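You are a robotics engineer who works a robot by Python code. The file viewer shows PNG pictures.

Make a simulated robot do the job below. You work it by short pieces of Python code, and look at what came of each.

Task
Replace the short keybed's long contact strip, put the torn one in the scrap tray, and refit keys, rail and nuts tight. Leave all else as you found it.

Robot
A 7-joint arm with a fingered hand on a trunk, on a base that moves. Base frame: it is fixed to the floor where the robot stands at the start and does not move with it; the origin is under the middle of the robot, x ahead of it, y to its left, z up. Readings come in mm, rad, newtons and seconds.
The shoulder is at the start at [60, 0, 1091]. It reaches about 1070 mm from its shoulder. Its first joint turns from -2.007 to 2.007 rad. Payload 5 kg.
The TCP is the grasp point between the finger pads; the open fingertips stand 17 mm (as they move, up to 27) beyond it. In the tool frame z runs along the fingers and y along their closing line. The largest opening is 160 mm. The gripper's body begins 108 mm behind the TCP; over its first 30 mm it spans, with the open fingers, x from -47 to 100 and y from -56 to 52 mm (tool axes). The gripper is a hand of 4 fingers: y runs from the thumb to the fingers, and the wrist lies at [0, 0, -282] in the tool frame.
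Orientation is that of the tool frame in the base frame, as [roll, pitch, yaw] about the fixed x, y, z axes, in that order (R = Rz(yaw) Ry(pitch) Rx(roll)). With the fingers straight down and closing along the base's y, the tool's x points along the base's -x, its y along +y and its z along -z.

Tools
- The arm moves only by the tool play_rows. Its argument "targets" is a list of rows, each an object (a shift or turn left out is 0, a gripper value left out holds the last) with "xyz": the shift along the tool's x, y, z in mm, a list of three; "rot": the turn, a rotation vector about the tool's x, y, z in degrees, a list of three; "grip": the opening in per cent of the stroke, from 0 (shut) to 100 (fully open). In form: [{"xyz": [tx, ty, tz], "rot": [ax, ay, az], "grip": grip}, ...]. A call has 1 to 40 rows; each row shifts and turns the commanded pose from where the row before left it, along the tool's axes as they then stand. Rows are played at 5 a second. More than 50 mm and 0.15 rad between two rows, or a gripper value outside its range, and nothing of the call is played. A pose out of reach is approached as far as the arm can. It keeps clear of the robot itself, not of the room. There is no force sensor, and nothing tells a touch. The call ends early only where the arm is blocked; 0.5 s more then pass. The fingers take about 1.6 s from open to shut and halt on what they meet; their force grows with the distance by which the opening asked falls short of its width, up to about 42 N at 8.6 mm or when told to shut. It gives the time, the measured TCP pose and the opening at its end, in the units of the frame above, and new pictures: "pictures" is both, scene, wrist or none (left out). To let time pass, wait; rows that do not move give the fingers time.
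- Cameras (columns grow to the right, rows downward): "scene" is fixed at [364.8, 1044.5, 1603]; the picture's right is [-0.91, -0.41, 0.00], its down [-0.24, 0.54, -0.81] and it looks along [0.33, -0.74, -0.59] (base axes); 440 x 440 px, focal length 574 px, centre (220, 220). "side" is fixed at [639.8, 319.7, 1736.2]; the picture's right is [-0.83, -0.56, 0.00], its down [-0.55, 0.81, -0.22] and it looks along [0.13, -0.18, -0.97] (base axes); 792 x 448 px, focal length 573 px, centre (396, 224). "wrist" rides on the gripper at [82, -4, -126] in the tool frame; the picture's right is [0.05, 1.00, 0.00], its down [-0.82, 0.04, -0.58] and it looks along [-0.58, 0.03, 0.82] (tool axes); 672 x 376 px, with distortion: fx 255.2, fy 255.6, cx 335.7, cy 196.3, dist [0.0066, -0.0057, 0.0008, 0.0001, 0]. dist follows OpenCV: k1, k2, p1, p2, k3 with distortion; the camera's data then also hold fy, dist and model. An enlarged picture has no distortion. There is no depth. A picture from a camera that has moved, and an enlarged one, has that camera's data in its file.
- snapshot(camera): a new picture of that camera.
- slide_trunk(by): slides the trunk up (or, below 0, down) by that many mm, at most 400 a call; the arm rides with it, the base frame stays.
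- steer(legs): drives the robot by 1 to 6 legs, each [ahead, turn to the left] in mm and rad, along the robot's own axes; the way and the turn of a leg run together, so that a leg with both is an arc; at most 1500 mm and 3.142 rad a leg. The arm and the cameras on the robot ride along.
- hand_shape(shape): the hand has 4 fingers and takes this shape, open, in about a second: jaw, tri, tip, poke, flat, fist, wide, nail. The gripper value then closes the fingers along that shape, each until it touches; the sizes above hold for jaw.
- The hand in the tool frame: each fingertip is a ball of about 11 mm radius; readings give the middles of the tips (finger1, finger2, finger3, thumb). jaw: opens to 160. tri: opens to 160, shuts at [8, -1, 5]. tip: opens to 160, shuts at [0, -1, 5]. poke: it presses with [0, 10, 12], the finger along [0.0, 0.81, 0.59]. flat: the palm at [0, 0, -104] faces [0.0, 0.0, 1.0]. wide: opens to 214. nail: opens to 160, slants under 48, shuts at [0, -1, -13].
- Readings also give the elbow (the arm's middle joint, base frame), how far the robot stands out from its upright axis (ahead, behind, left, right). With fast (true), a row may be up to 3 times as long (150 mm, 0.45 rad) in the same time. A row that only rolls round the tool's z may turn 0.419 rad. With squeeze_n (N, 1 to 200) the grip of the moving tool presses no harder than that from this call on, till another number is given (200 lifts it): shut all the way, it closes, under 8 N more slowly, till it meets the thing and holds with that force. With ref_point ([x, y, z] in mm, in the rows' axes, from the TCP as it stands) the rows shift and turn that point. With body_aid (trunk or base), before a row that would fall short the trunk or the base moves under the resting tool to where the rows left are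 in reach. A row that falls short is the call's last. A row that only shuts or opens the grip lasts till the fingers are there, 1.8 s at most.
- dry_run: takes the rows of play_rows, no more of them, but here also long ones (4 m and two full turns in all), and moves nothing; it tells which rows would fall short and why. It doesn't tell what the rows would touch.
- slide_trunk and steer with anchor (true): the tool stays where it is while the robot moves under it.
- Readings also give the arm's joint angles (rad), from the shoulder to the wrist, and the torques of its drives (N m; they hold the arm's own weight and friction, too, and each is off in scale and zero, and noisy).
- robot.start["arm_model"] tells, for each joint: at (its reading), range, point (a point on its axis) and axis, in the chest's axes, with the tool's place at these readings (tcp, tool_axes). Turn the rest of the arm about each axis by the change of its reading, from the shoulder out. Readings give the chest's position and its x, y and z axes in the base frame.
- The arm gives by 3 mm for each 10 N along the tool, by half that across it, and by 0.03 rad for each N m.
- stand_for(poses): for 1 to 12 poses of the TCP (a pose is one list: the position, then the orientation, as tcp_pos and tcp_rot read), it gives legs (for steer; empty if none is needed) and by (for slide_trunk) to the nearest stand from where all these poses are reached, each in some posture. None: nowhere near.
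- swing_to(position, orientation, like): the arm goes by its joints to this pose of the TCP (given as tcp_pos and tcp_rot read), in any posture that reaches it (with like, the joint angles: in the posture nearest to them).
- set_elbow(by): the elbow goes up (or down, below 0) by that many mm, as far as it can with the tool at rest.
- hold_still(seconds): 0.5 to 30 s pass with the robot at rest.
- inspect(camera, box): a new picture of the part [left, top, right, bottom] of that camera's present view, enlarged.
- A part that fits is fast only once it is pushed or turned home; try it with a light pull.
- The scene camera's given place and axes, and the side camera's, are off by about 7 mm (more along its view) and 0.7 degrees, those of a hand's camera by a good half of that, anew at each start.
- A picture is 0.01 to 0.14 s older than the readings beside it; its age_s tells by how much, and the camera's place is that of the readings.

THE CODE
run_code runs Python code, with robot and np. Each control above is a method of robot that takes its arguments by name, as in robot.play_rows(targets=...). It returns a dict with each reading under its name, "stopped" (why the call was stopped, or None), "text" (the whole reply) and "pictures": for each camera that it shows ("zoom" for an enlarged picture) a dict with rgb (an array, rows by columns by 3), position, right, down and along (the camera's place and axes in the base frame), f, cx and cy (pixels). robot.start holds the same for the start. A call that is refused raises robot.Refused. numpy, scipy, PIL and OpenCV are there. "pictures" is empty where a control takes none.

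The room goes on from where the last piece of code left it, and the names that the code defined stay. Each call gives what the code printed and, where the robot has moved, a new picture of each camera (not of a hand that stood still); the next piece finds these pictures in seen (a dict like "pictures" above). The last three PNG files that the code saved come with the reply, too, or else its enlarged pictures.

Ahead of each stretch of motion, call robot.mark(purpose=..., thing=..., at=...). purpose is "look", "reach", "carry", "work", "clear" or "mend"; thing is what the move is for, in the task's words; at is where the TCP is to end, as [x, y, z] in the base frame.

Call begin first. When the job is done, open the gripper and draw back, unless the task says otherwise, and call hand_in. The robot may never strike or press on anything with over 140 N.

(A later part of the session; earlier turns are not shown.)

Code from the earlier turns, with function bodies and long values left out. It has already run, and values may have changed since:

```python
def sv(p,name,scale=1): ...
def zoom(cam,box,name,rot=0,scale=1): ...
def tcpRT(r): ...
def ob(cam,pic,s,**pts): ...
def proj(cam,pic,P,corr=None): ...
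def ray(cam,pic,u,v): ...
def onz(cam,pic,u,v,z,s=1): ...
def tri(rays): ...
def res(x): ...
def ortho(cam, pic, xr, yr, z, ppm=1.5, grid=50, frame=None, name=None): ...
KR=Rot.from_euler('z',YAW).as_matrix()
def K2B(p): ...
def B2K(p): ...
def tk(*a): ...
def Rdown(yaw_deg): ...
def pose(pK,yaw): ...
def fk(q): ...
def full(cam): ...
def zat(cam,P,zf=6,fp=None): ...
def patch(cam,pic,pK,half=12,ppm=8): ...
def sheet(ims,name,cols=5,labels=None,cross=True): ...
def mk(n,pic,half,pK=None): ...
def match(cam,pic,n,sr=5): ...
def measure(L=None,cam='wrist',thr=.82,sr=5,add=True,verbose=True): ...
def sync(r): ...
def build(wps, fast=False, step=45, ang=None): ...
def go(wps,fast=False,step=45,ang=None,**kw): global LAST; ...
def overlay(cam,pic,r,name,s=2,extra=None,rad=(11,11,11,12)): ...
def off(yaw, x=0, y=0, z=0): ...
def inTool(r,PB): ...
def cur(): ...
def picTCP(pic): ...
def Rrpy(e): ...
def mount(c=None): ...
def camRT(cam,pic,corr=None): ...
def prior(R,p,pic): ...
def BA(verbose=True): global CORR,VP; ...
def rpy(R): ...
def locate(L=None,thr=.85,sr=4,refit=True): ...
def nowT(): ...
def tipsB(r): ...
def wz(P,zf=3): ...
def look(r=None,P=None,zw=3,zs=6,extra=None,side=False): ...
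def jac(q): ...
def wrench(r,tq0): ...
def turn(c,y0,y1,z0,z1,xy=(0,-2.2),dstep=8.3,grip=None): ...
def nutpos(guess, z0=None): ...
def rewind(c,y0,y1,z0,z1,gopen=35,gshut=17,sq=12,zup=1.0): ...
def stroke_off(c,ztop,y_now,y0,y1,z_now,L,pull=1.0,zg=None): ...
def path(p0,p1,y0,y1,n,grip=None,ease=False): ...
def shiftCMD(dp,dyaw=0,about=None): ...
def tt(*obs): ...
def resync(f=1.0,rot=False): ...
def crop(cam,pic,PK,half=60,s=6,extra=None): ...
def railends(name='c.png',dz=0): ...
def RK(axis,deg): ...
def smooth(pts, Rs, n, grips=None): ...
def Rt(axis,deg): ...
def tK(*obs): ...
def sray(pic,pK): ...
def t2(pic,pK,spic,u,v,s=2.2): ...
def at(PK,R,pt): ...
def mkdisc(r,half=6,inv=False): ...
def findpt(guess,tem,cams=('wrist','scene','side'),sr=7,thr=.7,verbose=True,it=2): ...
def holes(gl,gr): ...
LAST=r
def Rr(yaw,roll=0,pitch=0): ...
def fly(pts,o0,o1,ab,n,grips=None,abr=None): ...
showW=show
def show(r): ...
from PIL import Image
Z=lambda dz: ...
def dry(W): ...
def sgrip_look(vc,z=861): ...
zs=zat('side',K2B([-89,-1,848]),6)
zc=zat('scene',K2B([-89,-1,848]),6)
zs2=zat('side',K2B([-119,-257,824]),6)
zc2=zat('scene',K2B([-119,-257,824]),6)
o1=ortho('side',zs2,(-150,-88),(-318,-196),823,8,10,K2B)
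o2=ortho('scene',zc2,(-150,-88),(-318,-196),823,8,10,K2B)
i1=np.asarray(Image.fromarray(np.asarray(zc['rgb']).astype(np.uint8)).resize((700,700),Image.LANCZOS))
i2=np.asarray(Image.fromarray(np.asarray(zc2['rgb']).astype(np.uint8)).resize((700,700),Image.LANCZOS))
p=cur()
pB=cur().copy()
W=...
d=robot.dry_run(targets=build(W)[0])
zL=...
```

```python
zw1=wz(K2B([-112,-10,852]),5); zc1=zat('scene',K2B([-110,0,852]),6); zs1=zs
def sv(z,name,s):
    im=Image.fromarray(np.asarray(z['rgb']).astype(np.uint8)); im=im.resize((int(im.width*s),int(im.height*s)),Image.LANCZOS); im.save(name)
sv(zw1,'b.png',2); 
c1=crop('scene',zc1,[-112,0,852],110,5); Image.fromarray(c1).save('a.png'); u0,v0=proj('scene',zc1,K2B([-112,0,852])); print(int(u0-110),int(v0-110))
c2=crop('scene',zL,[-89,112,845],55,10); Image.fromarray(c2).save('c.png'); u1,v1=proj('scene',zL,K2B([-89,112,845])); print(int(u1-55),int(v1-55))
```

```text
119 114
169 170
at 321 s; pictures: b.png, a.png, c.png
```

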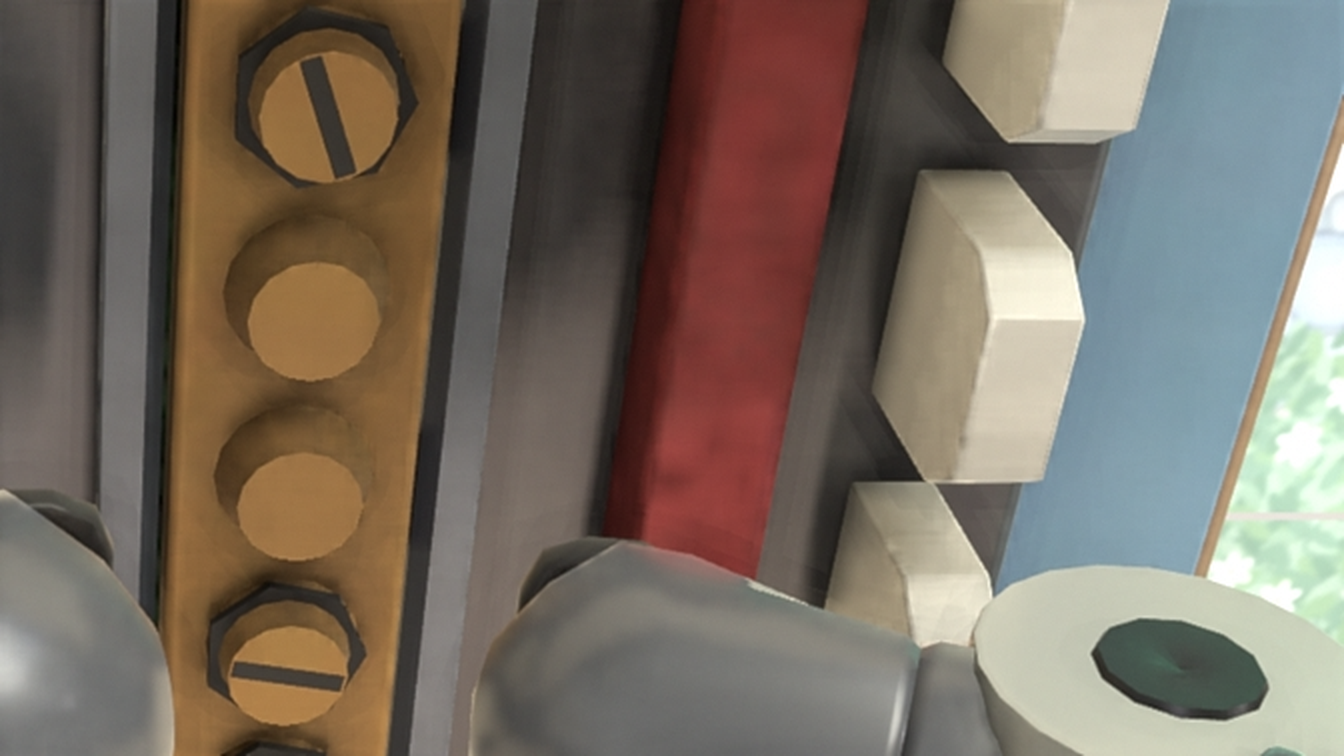

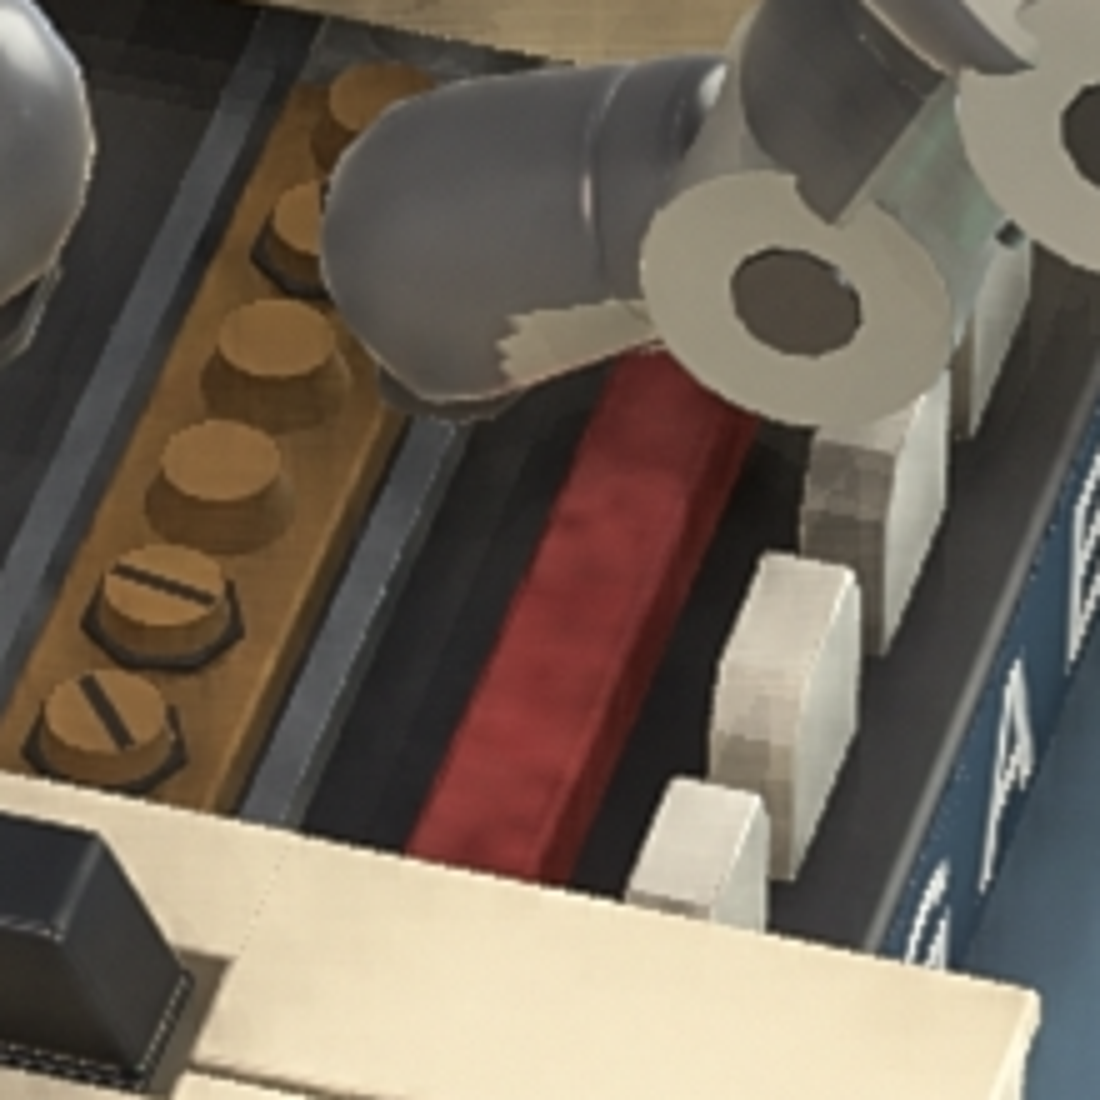

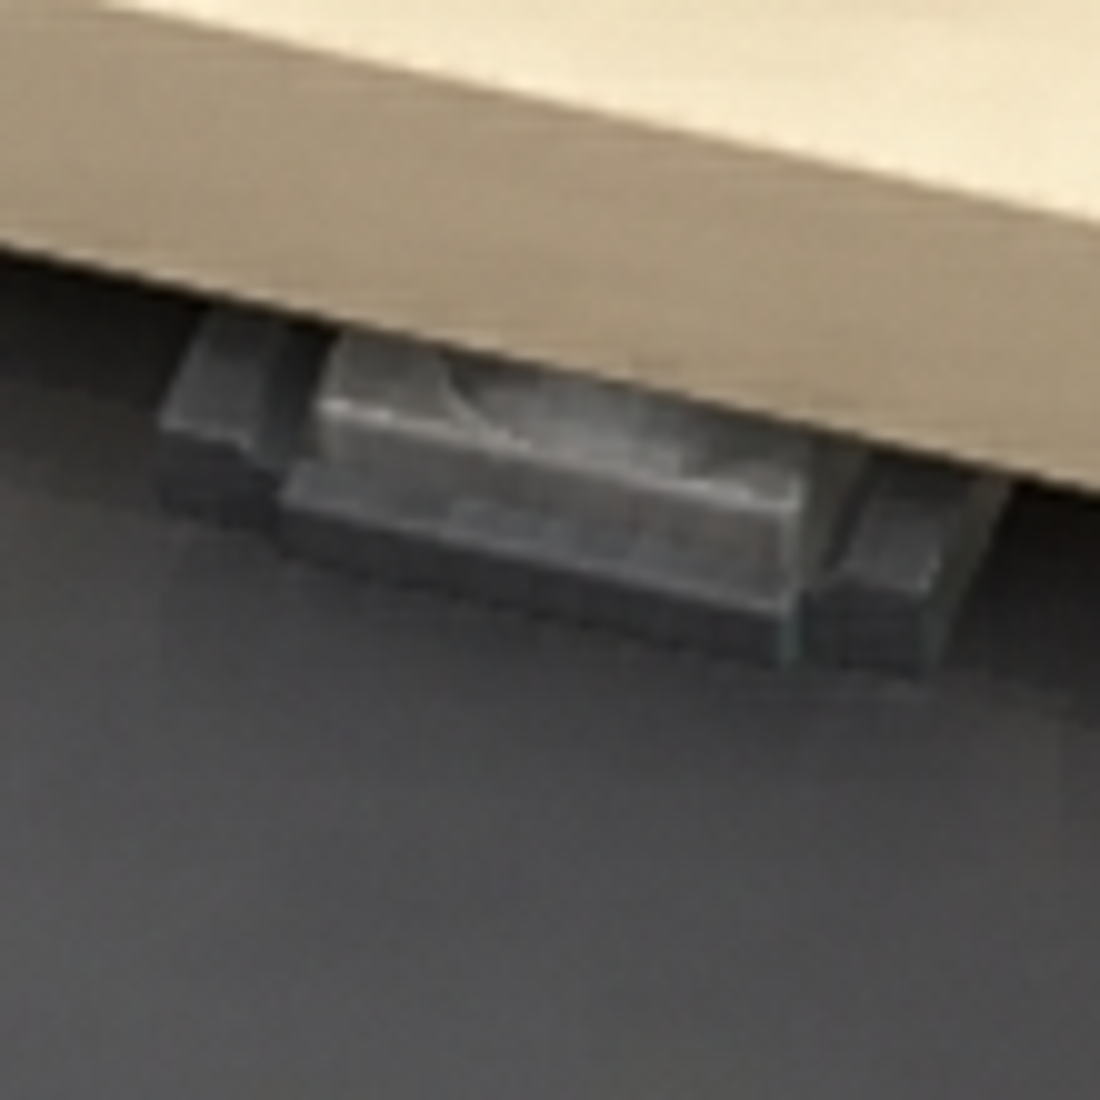

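```python
def onv(cam,pic,u,v,vk):
    t,d=ray(cam,pic,u,v); tk=B2K(t); dk=KR.T@d; return tk+dk*(vk-tk[1])/dk[1]
def onu(cam,pic,u,v,uk):
    t,d=ray(cam,pic,u,v); tk=B2K(t); dk=KR.T@d; return tk+dk*(uk-tk[0])/dk[0]
sc=lambda x,y:(119+x/5,114+y/5)
print('G tab LF bottom',B2K(onz('scene',zc1,*sc(793,880),842.3)))
print('A tab RR bottom',B2K(onz('wrist',zw1,918,170,842.3,2)),'RF',B2K(onz('wrist',zw1,1007,170,842.3,2)),'LR',B2K(onz('wrist',zw1,873,392,842.3,2)))
print('G tab top RF',tK(('scene',zc1,1,*sc(853,572)),('wrist',zw1,2,990,640)))
for px in ((990,320),(1083,320),(1050,462),(1043,482),(982,248)):
    print(px,[np.round(onu('wrist',zw1,px[0]/2,px[1]/2,uk),1) for uk in ((-126.5,) if px[0]<1000 else (-132.5,))])
R,p=nowT(); pk=B2K(p); print('tcp',pk)
print('disc L',onv('scene',zc1,*sc(795,300),pk[1]+10),'disc R',onv('wrist',zw1,590,334,pk[1]-10))
print('dome4',tK(('scene',zc1,1,*sc(220,458)),('wrist',zw1,2,300,506)),'dome5',tK(('scene',zc1,1,*sc(276,338)),('wrist',zw1,2,313,321)),'dome3',tK(('scene',zc1,1,*sc(165,584)),('wrist',zw1,2,288,676)))
print('dome4 base',tK(('scene',zc1,1,*sc(218,505)),('wrist',zw1,2,294,473)))
print('tips',B2K(tipsB(LAST)))
```

```text
G tab LF bottom [-133.01   15.9   842.3 ]
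A tab RR bottom [-128.26  -20.04  842.3 ] RF [-134.16  -20.14  842.3 ] LR [-128.49   -3.98  842.3 ]
G tab top RF [-133.22    4.55  859.49]
(990, 320) [array([-126.5,  -19.5,  862.2])]
(1083, 320) [array([-132.5,  -19.1,  861.3])]
(1050, 462) [array([-132.5,  -10. ,  862. ])]
(1043, 482) [array([-132.5,   -8.4,  861.7])]
(982, 248) [array([-126.5,  -22.4,  858.8])]
tcp [-88.38  -0.63 863.54]
disc L [-130.29    9.37  886.18] disc R [-131.39  -10.63  884.67]
dome4 [-88.51  -1.33 852.87] dome5 [-88.5  -14.25 852.75] dome3 [-88.63  11.74 852.84]
dome4 base [-88.48  -1.3  848.74]
tips [[-209.98  -30.26  887.01]
 [-106.39   -0.67  876.95]
 [-208.77   29.24  887.63]
 [ -66.13   -0.14  875.86]]
at 321 s; pictures: none, as the robot has not moved
```

```python
print('ring3 front',tK(('scene',zc1,1,*sc(243,622)),('wrist',zw1,2,365,651)))
print('ring3 rear-left',tK(('scene',zc1,1,*sc(83,622)),('wrist',zw1,2,212,680)))
# strip top edges and rim edges from the wrist picture, for several heights
for z in (845.8,847.3,848.8):
    print(z,'rear edge',B2K(onz('wrist',zw1,177,200,z,2)),'front edge',B2K(onz('wrist',zw1,443,200,z,2)),'front rim in/out',B2K(onz('wrist',zw1,470,200,z,2))[0],B2K(onz('wrist',zw1,517,200,z,2))[0])
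    print('   scene: rear edge',B2K(onz('scene',zc1,*sc(108,500),z))[0],'front edge',B2K(onz('scene',zc1,*sc(280,620),z))[0],'front rim in/out',B2K(onz('scene',zc1,*sc(318,640),z))[0],B2K(onz('scene',zc1,*sc(365,640),z))[0])
o=[np.asarray(ortho(c,pic,(-104,-74),(-22,30),848.5,16,5,K2B)) for c,pic in (('wrist',zw1),('scene',zc1),('side',zs))]
sheet(o,'a.png',1,cross=False)
```

```text
ring3 front [-93.97  11.35 850.57]
ring3 rear-left [-83.79  13.98 850.1 ]
845.8 rear edge [-80.59 -18.84 845.8 ] front edge [-97.04 -19.09 845.8 ] front rim in/out -98.72392052226704 -101.67186190545465
   scene: rear edge -80.20809245560034 front edge -94.68346646471112 front rim in/out -97.66319623262278 -100.64149533433486
847.3 rear edge [-80.47 -19.52 847.3 ] front edge [-96.74 -19.77 847.3 ] front rim in/out -98.41313435964881 -101.33052289324382
   scene: rear edge -80.71298100732025 front edge -95.15977370734947 front rim in/out -98.13362006406764 -101.10603857940525
848.8 rear edge [-80.35 -20.2  848.8 ] front edge [-96.45 -20.45 848.8 ] front rim in/out -98.10234819703057 -100.98918388103287
   scene: rear edge -81.21786955904021 front edge -95.63608094998783 front rim in/out -98.60404389551239 -101.57058182447564
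at 321 s; pictures: a.png
```

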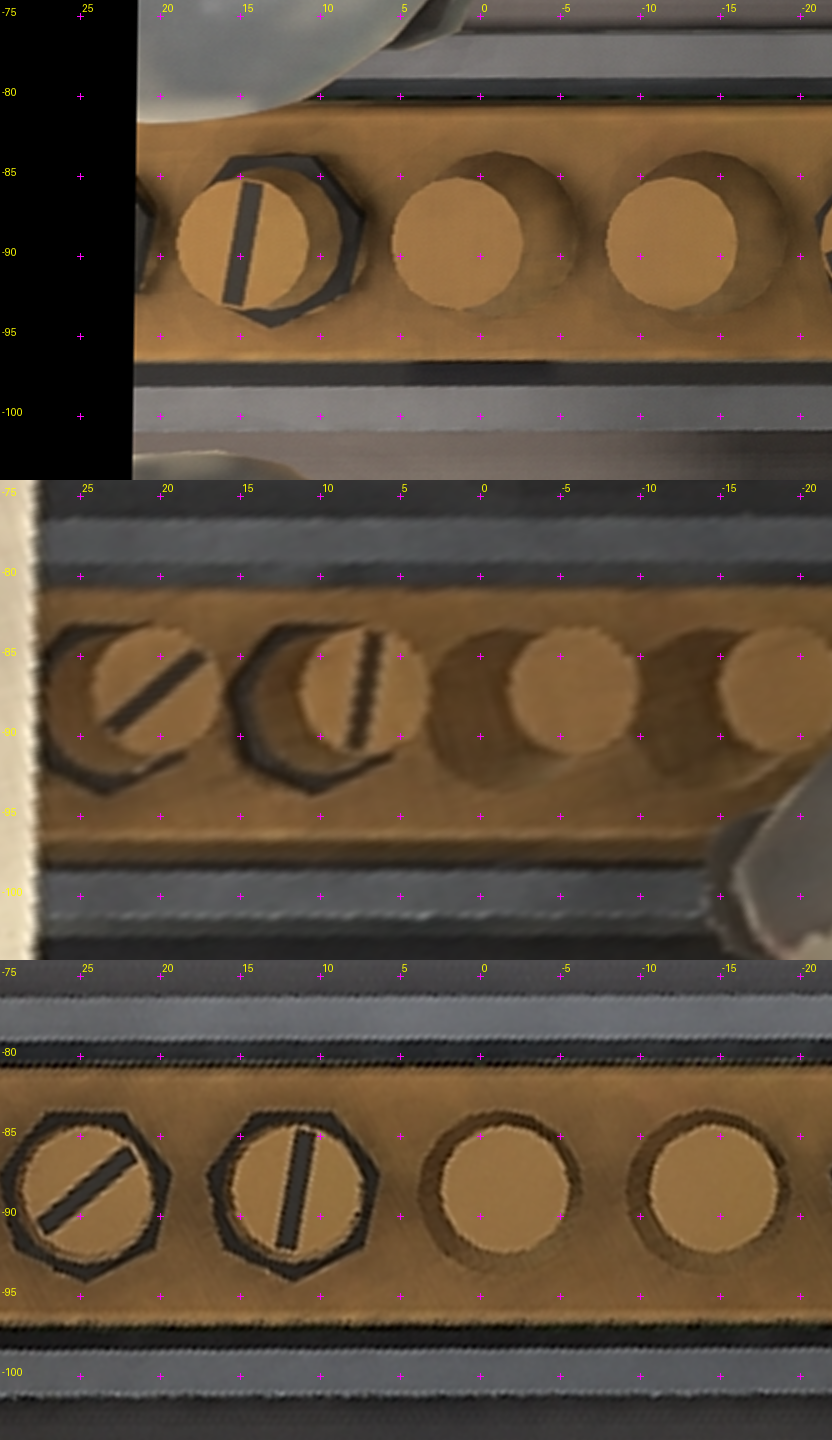

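```python
R,p=nowT()
def tool_on(pic,u,v,zt=0):
    R,p=nowT(); t,d=ray('wrist',pic,u,v); t=(t-p)@R; d=d@R; return t+d*(zt-t[2])/d[2]
print(tool_on(zw1,112/2,545/2,-0.7),tool_on(zw1,520/2,605/2,-0.7))
print(tool_on(zw1,98/2,505/2,-0.7),tool_on(zw1,545/2,552/2,-0.7),tool_on(zw1,590/2,537/2,-0.7))
```

```text
[  4.27 -12.19  -0.7 ] [ 1.35 12.13 -0.7 ]
[  6.95 -13.06  -0.7 ] [ 5.12 13.18 -0.7 ] [ 6.28 15.69 -0.7 ]
at 321 s; pictures: none, as the robot has not moved
```

```python
W=[(np.array([-88.6,-2.4,859]),Rr(90,4.5,0),11,1),(np.array([-88.6,-2.5,854.5]),Rr(90,4,0),6,1),(np.array([-88.6,-2.5,851.5]),Rr(90,4,0),6,1),(np.array([-88.6,-2.5,849.5]),Rr(90,4,0),6,1)]
r=go(W,squeeze_n=7)
locate(refit=False)
a,b,c=look(P=[-92,-1,850],zw=4,zs=6)
```

```text
t 322.2 K [-89.74  -0.88 849.4 ] rpy [ 4.1   0.17 90.19] w 5.9 stop None
  q [ 0.87  0.62  0.76  1.98 -0.81  0.97 -2.72] tq [  0.71 -29.68   1.9   -7.87   0.12   0.52  -0.27] tips [[30.0, 119.9, -9.7], [0.4, 12.5, -12.0], [-29.9, 122.9, -13.2], [0.0, -15.1, -14.7]]
  rows 4 err K [-1.14  1.62 -0.1 ] rot [-0.17  0.1   0.19]
located by ['tC2', 'tD2'] K [-88.58  -1.28 849.22] rpy [ 4.06  0.08 90.16] minus cmd [ 0.02  1.22 -0.28]
at 322 s; pictures: scene, wrist, side, a.png, b.png
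```

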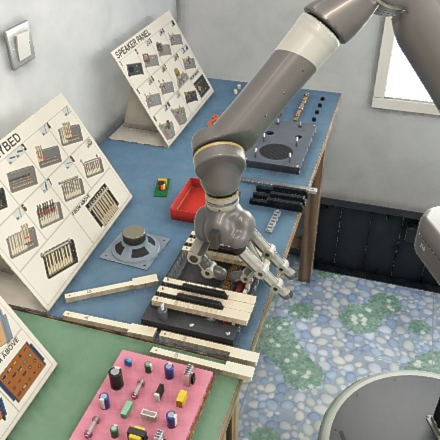

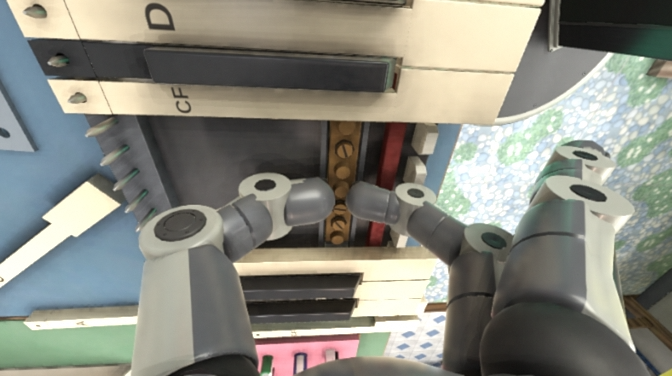

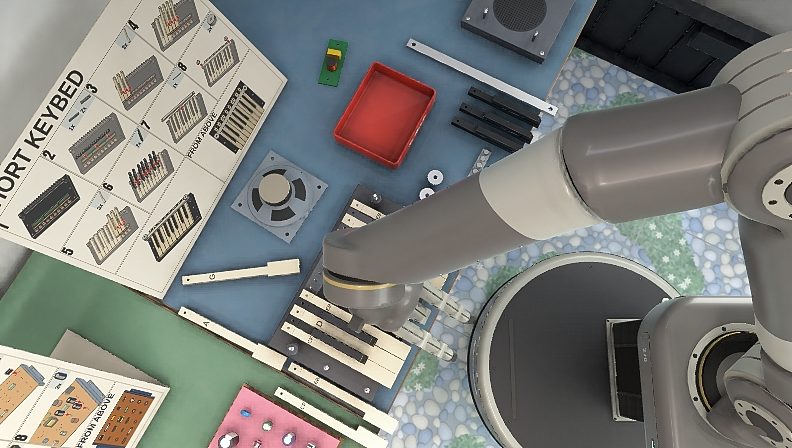

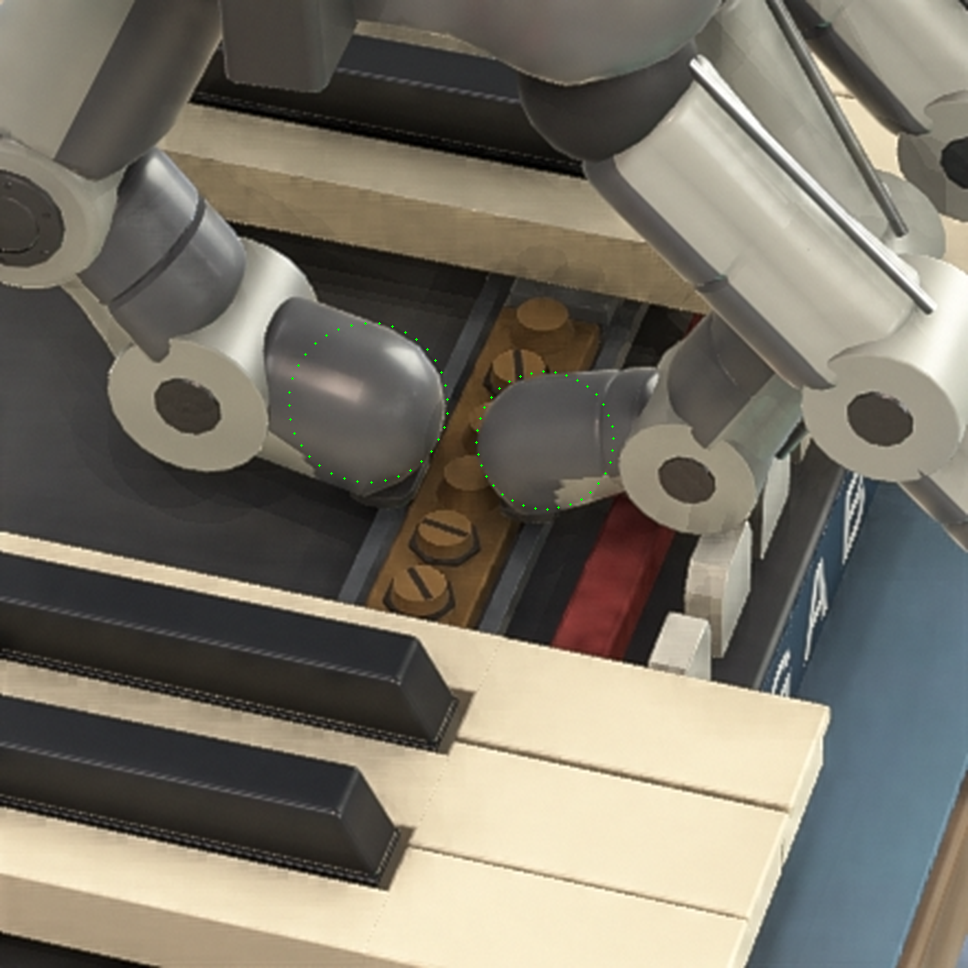

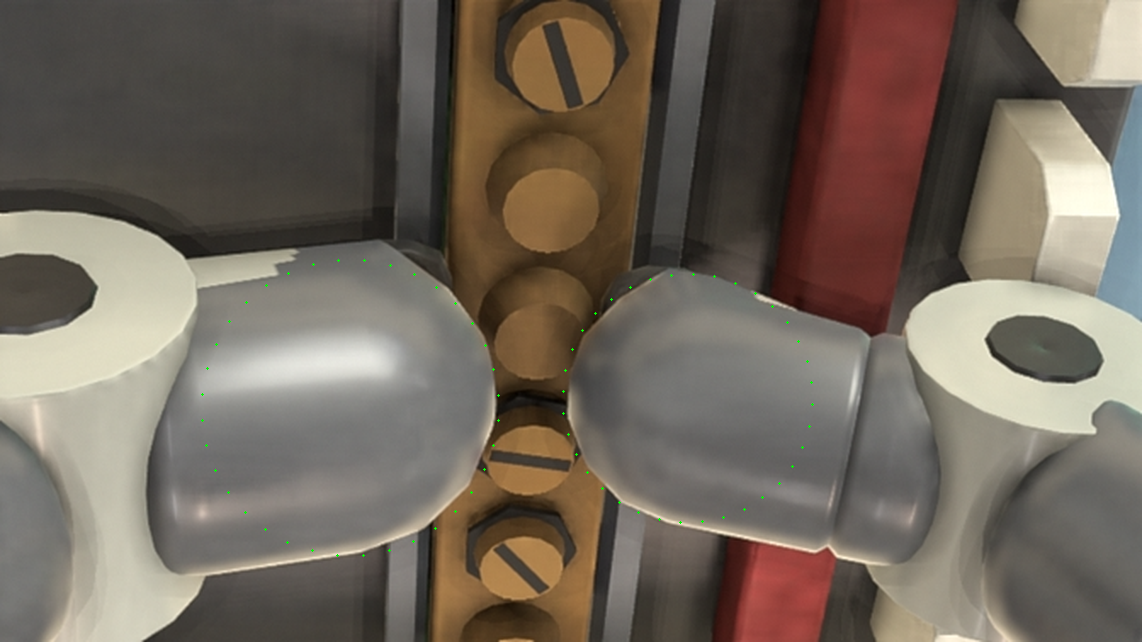

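```python
r=go([(None,None,0,1)],squeeze_n=7)
robot.mark(purpose='carry',thing='torn contact strip',at=[float(a) for a in K2B([62,-280,840])])
p=cur()
r=go([(p+[0,0,1.5],None,None,1),(p+[0,0,3.5],None,None,1),(p+[0,0,6],None,None,1)])
a,b,c=look(P=[-90,-1,855],zw=2.6,zs=6)
```

```text
t 323.3 K [-90.15  -0.93 849.6 ] rpy [ 4.1   0.17 90.19] w 0.8 stop None
  q [ 0.87  0.62  0.76  1.99 -0.81  0.97 -2.72] tq [  0.74 -29.05   1.46  -8.48  -0.03   0.19  -0.24] tips [[29.6, 107.3, -1.2], [0.4, 10.6, -10.6], [-30.2, 113.6, -6.5], [0.2, -14.3, -13.2]]
  rows 1 err K [-1.55  1.57  0.1 ] rot [-0.17  0.1   0.19]
t 324.2 K [-89.23  -0.84 854.7 ] rpy [ 4.1   0.17 90.08] w 0.4 stop None
  q [ 0.88  0.61  0.77  1.98 -0.8   0.98 -2.73] tq [  0.68 -29.65   1.74  -8.44   0.01   0.45  -0.29] tips [[29.5, 103.2, 0.9], [0.4, 10.6, -10.6], [-29.5, 96.3, 3.5], [0.2, -14.3, -13.2]]
  rows 3 err K [-0.63  1.66 -0.8 ] rot [-0.17  0.1   0.08]
at 324 s; pictures: scene, wrist, side, a.png, b.png
```

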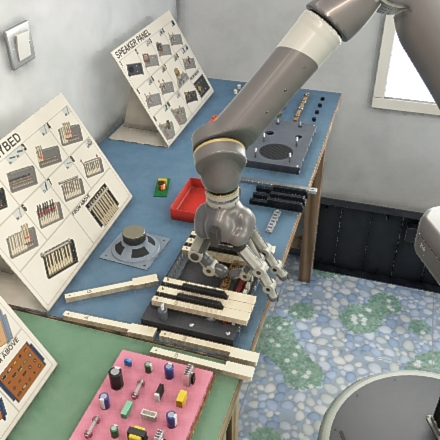

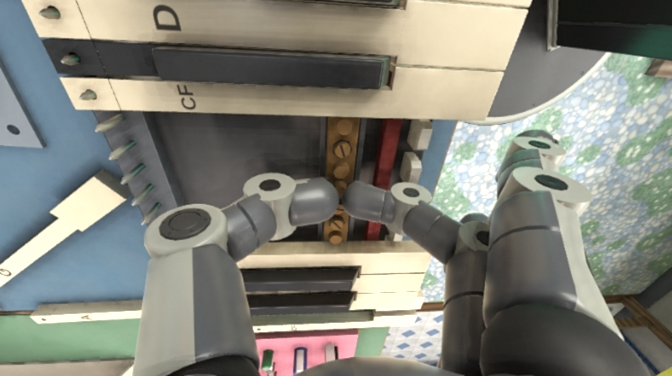

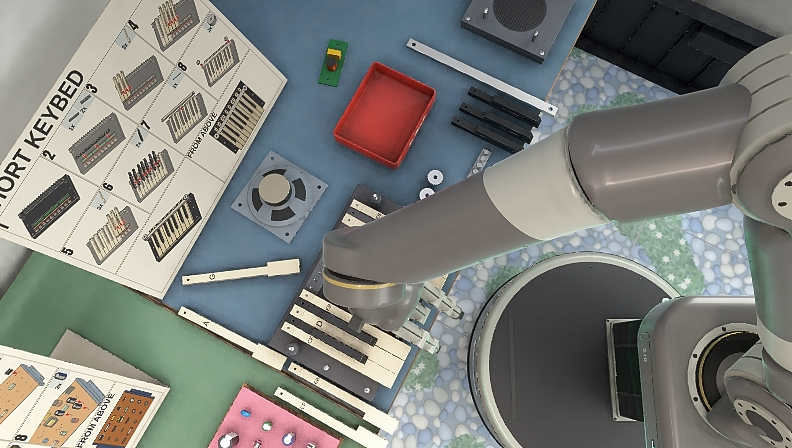

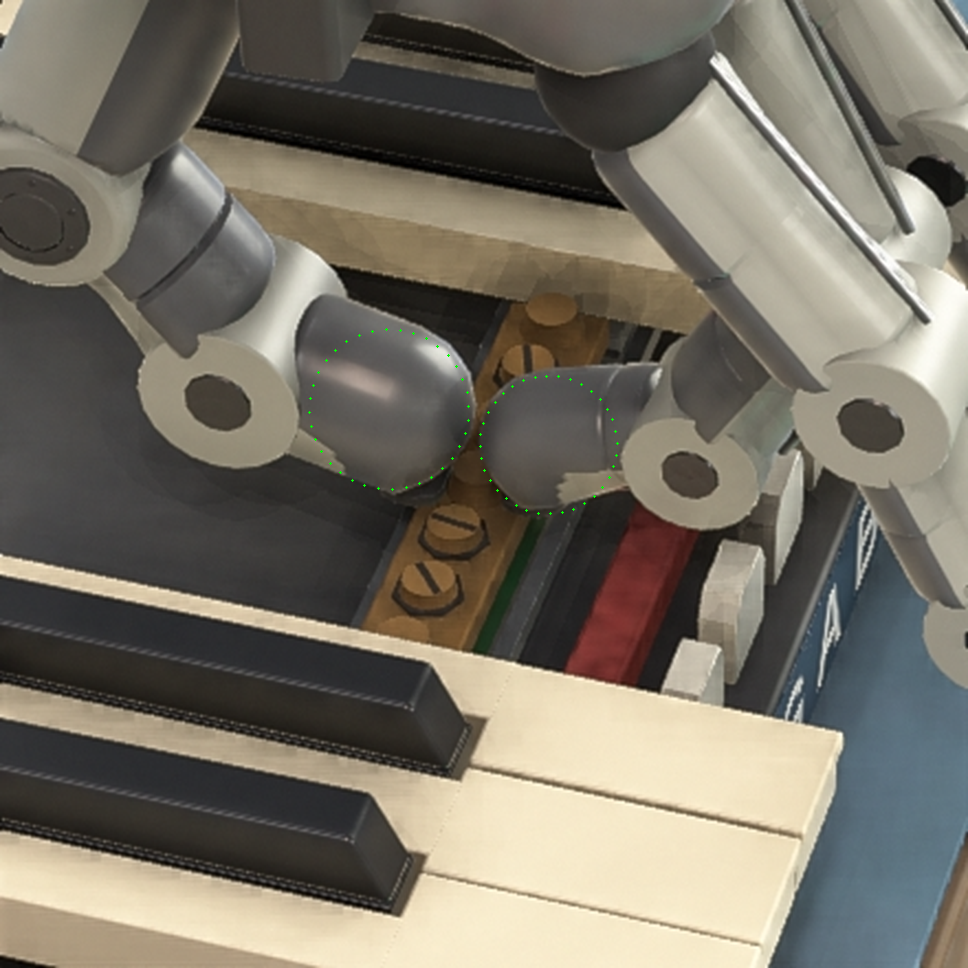

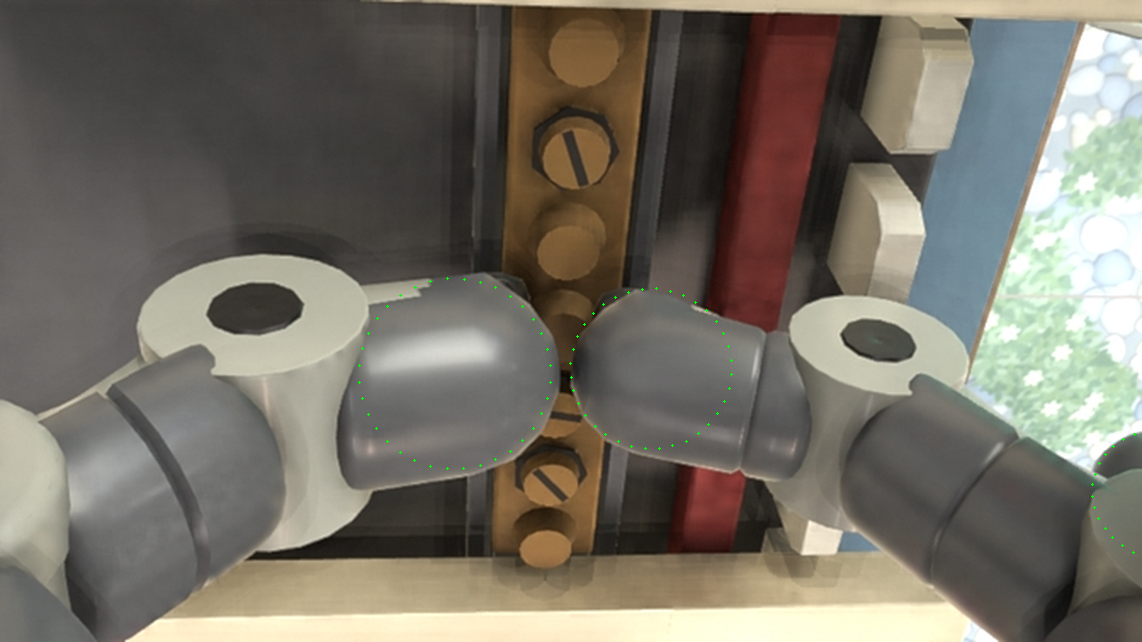

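```python
zt=zat('side',K2B([40,-280,840]),2.5)
o1=ortho('side',zt,(-60,150),(-380,-180),855,2.6,20,K2B); o2=ortho('side',zt,(-60,150),(-380,-180),822,2.6,20,K2B)
sheet([np.asarray(o1),np.asarray(o2)],'a.png',2,cross=False)
p=cur()
W=[(p+[0,0,4],None,None,1),(p+[0,0,9],None,None,1),(p+[0,0,15],None,None,1)]
W+=fly([p+[0,0,15],p+[0,0,42],(62,-272,897),(62,-272,830)],(90,4,0),(90,9,0),(0.2,0.8),19)
showW(W)
d=robot.dry_run(targets=build(W)[0]); print(d['text'][:300])
```

```text
[-88.6  -2.5 859.5] 4.0 0.0 None
[-88.6  -2.5 864.5] 5.0 0.0 None
[-88.6  -2.5 870.5] 6.0 0.0 None
[-88.5  -2.7 877.9] 7.5 0.0 None
[-87.6  -4.3 888.4] 10.6 0.0 None
[-83.4 -11.8 895.9] 11.5 0.0 None
[-74.6 -27.6 897.4] 18.1 0.0 None
[-63.6 -47.2 897.4] 22.5 0.3 None
[-51.5 -69.  897.4] 24.9 0.4 None
[-38.4 -92.3 897.3] 26.7 0.5 None
[ -24.7 -116.8  897.3] 28.1 0.5 None
[ -10.6 -142.   897.2] 28.9 0.5 None
[   3.6 -167.4  897.2] 29.1 0.5 None
[  17.6 -192.6  897.1] 28.9 0.5 None
[  31.3 -217.1  897.1] 28.1 0.5 None
[  44.4 -240.5  897.1] 26.7 0.5 None
[  56.  -261.2  895.9] 23.8 0.4 None
[  61.4 -271.   884.6] 15.9 0.3 None
[  62.  -272.   866.1] 18.5 0.0 None
[  62.  -272.   849.9] 16.2 0.0 None
[  62.  -272.   837.7] 12.2 0.0 None
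[  62. -272.  830.] 7.7 0.0 None
would fall short: row 13, 14, 15, 16, 17, 18 (row 13: joint 7 at its end (1 is at the shoulder); short by 14.0 mm and 0.017 rad; another posture of the arm reaches the last pose; with body_aid the robot looks for a place from which the rows are in reach)
fingertips at the last pose, as now bent (bas
at 324 s; pictures: scene, wrist, side, a.png
```

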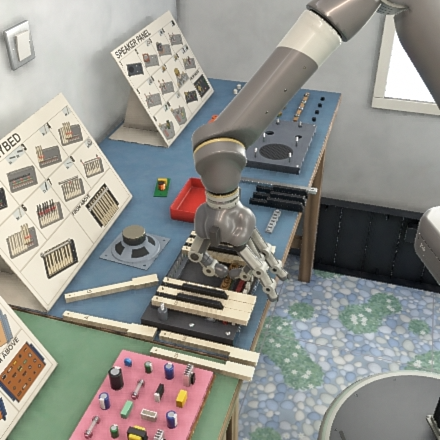

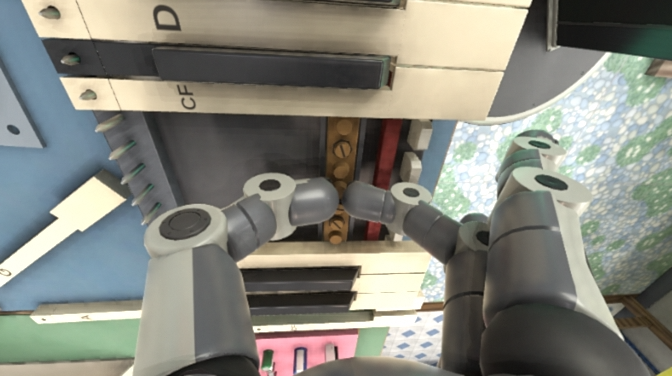

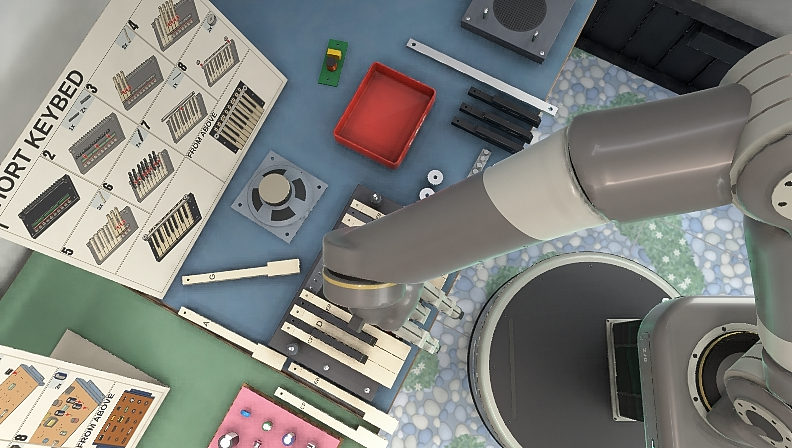

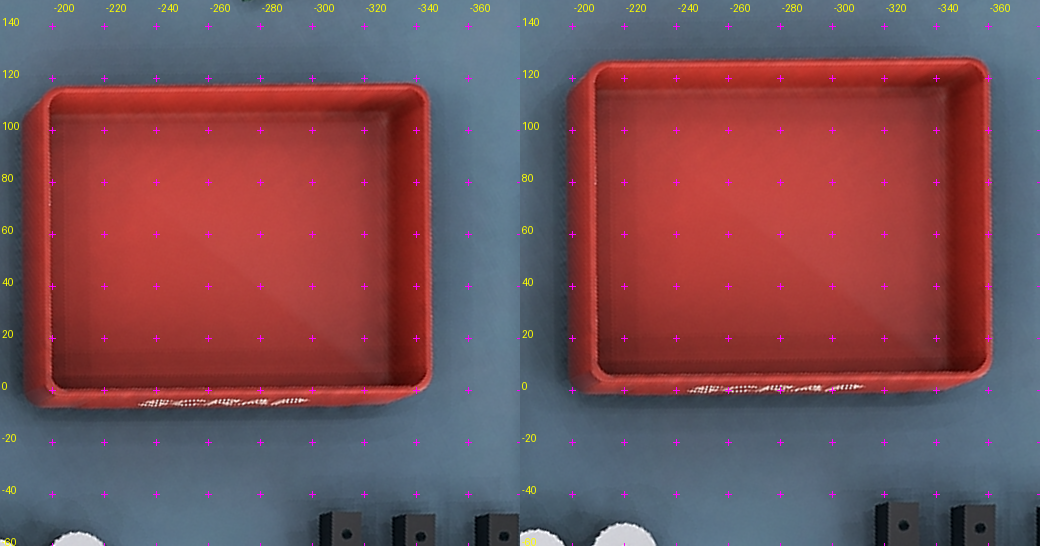

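```python
p=cur()
W=[(p+[0,0,4],None,None,1),(p+[0,0,9],None,None,1),(p+[0,0,15],None,None,1)]
W+=fly([p+[0,0,15],p+[0,0,42],(62,-266,897),(62,-266,831)],(90,4,0),(0,8,0),(0.1,0.8),21)
rows=build(W)[0]; print(len(rows))
d=robot.dry_run(targets=rows); print(d['text'][:200])
W2=W+[(np.array([62,-266,890.]),None,None,1)]+fly([(62,-266,890),(-119,-258,880),(-119,-258,825)],(0,8,0),(89,4,0),(0,0.8),12)
d2=robot.dry_run(targets=build(W2,fast=True,step=150,ang=25)[0][:40]); print(d2['text'][:300])
if 'every row' in d['text']:
    robot.mark(purpose='carry',thing='torn contact strip',at=[float(a) for a in K2B([62,-266,828])])
    r=go(W)
    a,b,c=look(zw=1.6,zs=4,side=3)
```

```text
24
every row is in reach
fingertips at the last pose, as now bent (base frame): [[839.0, 112.0, 844.0], [879.0, 24.0, 842.0], [899.0, 113.0, 840.0], [882.0, -1.0, 841.0]]
every row is in reach
fingertips at the last pose, as now bent (base frame): [[600.0, -38.0, 830.0], [689.0, 1.0, 836.0], [601.0, 23.0, 827.0], [714.0, 3.0, 836.0]]
t 329.4 K [  60.31 -264.16  830.5 ] rpy [ 8.11 -0.23  0.18] w 0.2 stop None
  q [ 1.06  0.86  0.42  1.44 -0.51  1.1  -2.03] tq [  0.62 -42.26   0.73  -9.5    0.11   0.23  -0.22] tips [[29.5, 103.2, 0.9], [0.4, 10.6, -10.6], [-29.9, 95.3, 3.5], [0.2, -14.3, -13.2]]
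  rows 24 err K [-1.69  1.84 -0.5 ] rot [ 0.11 -0.23  0.18]
at 329 s; pictures: scene, wrist, side, a.png, b.png, c.png
```

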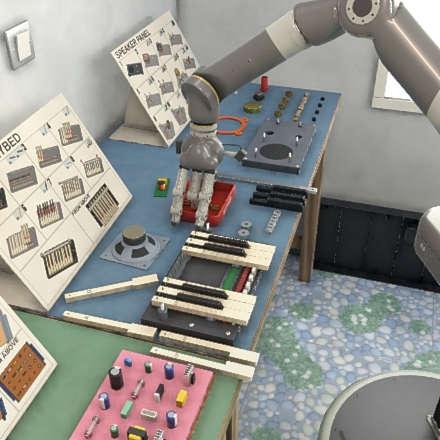

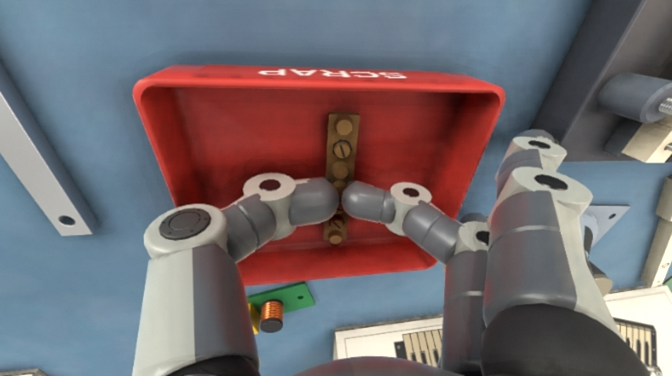

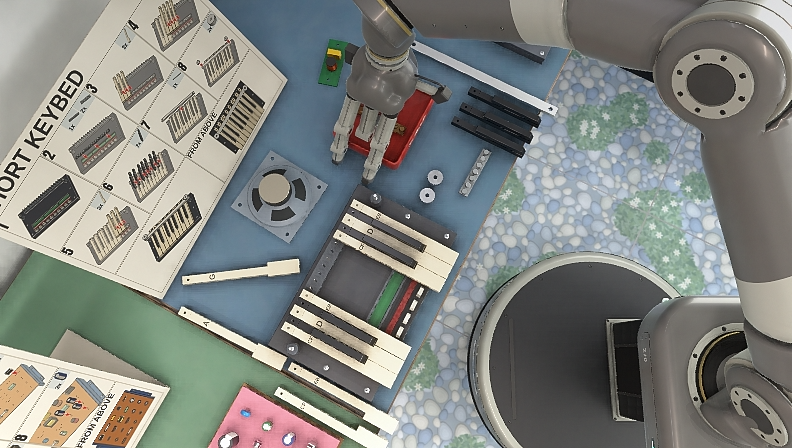

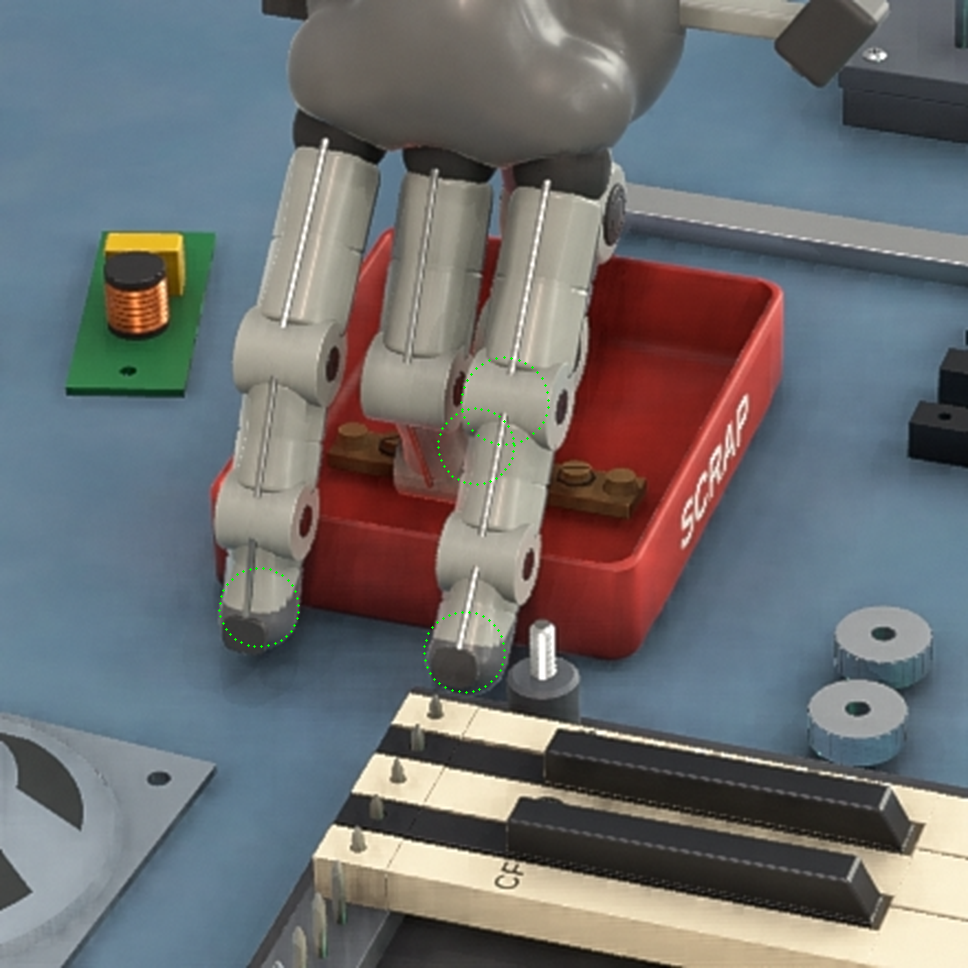

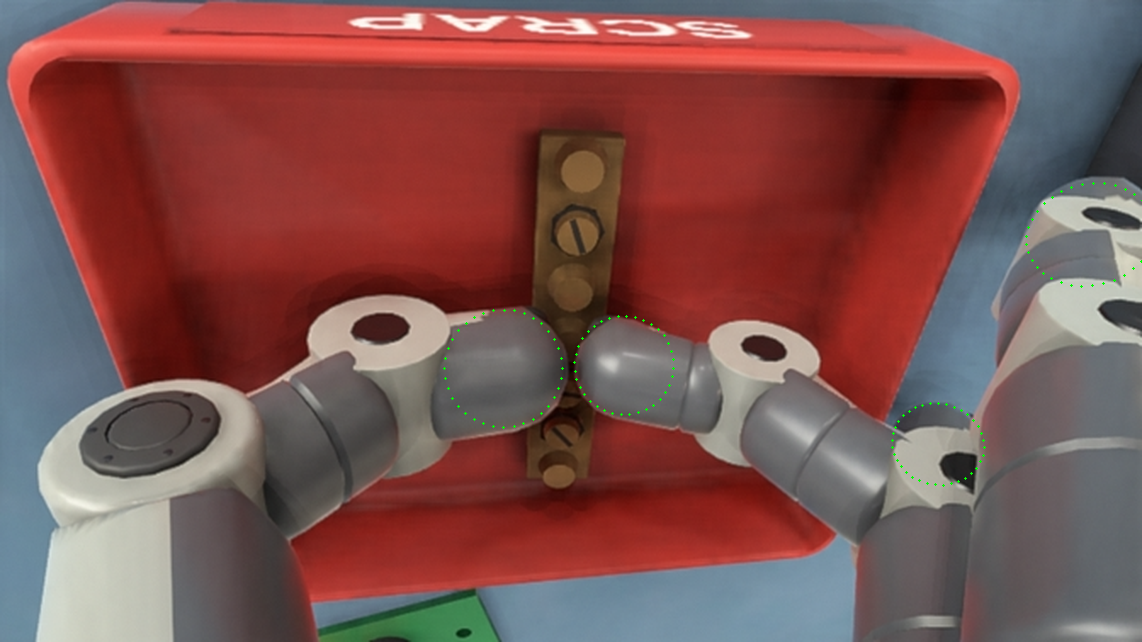

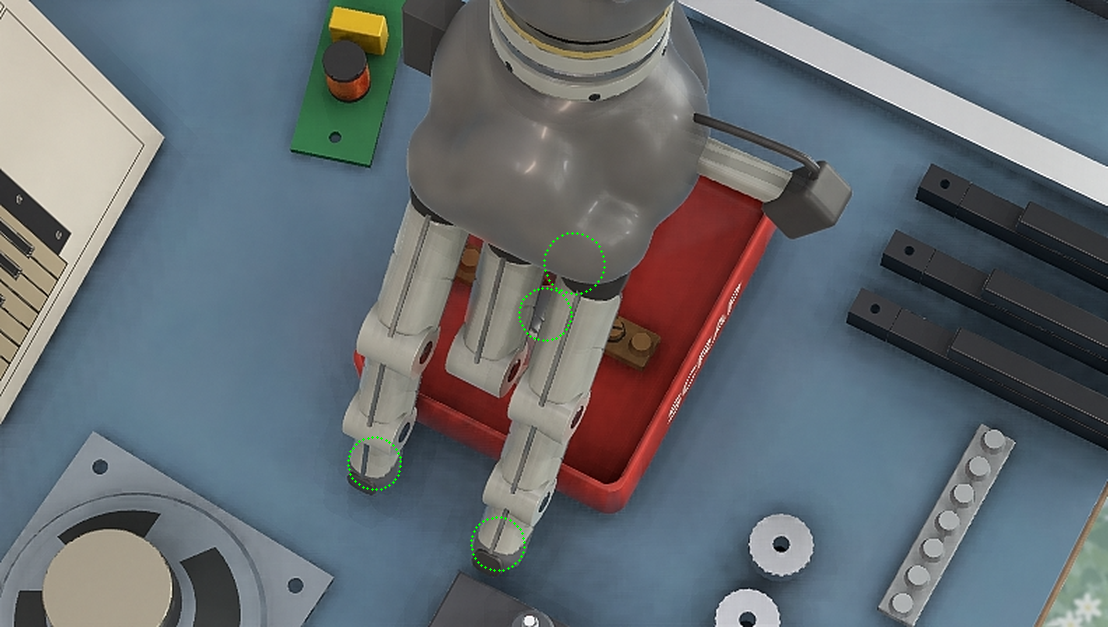

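```python
zs=zat('side',K2B([-89,-1,846]),6); zc=zat('scene',K2B([-89,-1,846]),6)
o1=ortho('side',zs,(-110,-68),(-60,58),844.8,8,10,K2B); o2=ortho('scene',zc,(-110,-68),(-60,58),844.8,8,10,K2B)
sheet([np.asarray(o1),np.asarray(o2)],'a.png',1,cross=False)
zs2=zat('side',K2B([-119,-257,824]),6); zc2=zat('scene',K2B([-119,-257,824]),6)
o1=ortho('side',zs2,(-138,-100),(-318,-200),828.2,8,10,K2B); o2=ortho('scene',zc2,(-138,-100),(-318,-200),828.2,8,10,K2B)
sheet([np.asarray(o1),np.asarray(o2)],'b.png',1,cross=False)
sheet([crop('scene',zc,[-89,-5,846],120,3),crop('scene',zc2,[-119,-257,824],120,3)],'c.png',2,cross=False)
d8=mkdisc(4.0) if False else None
```

```text
at 329 s; pictures: a.png, b.png, c.png
```

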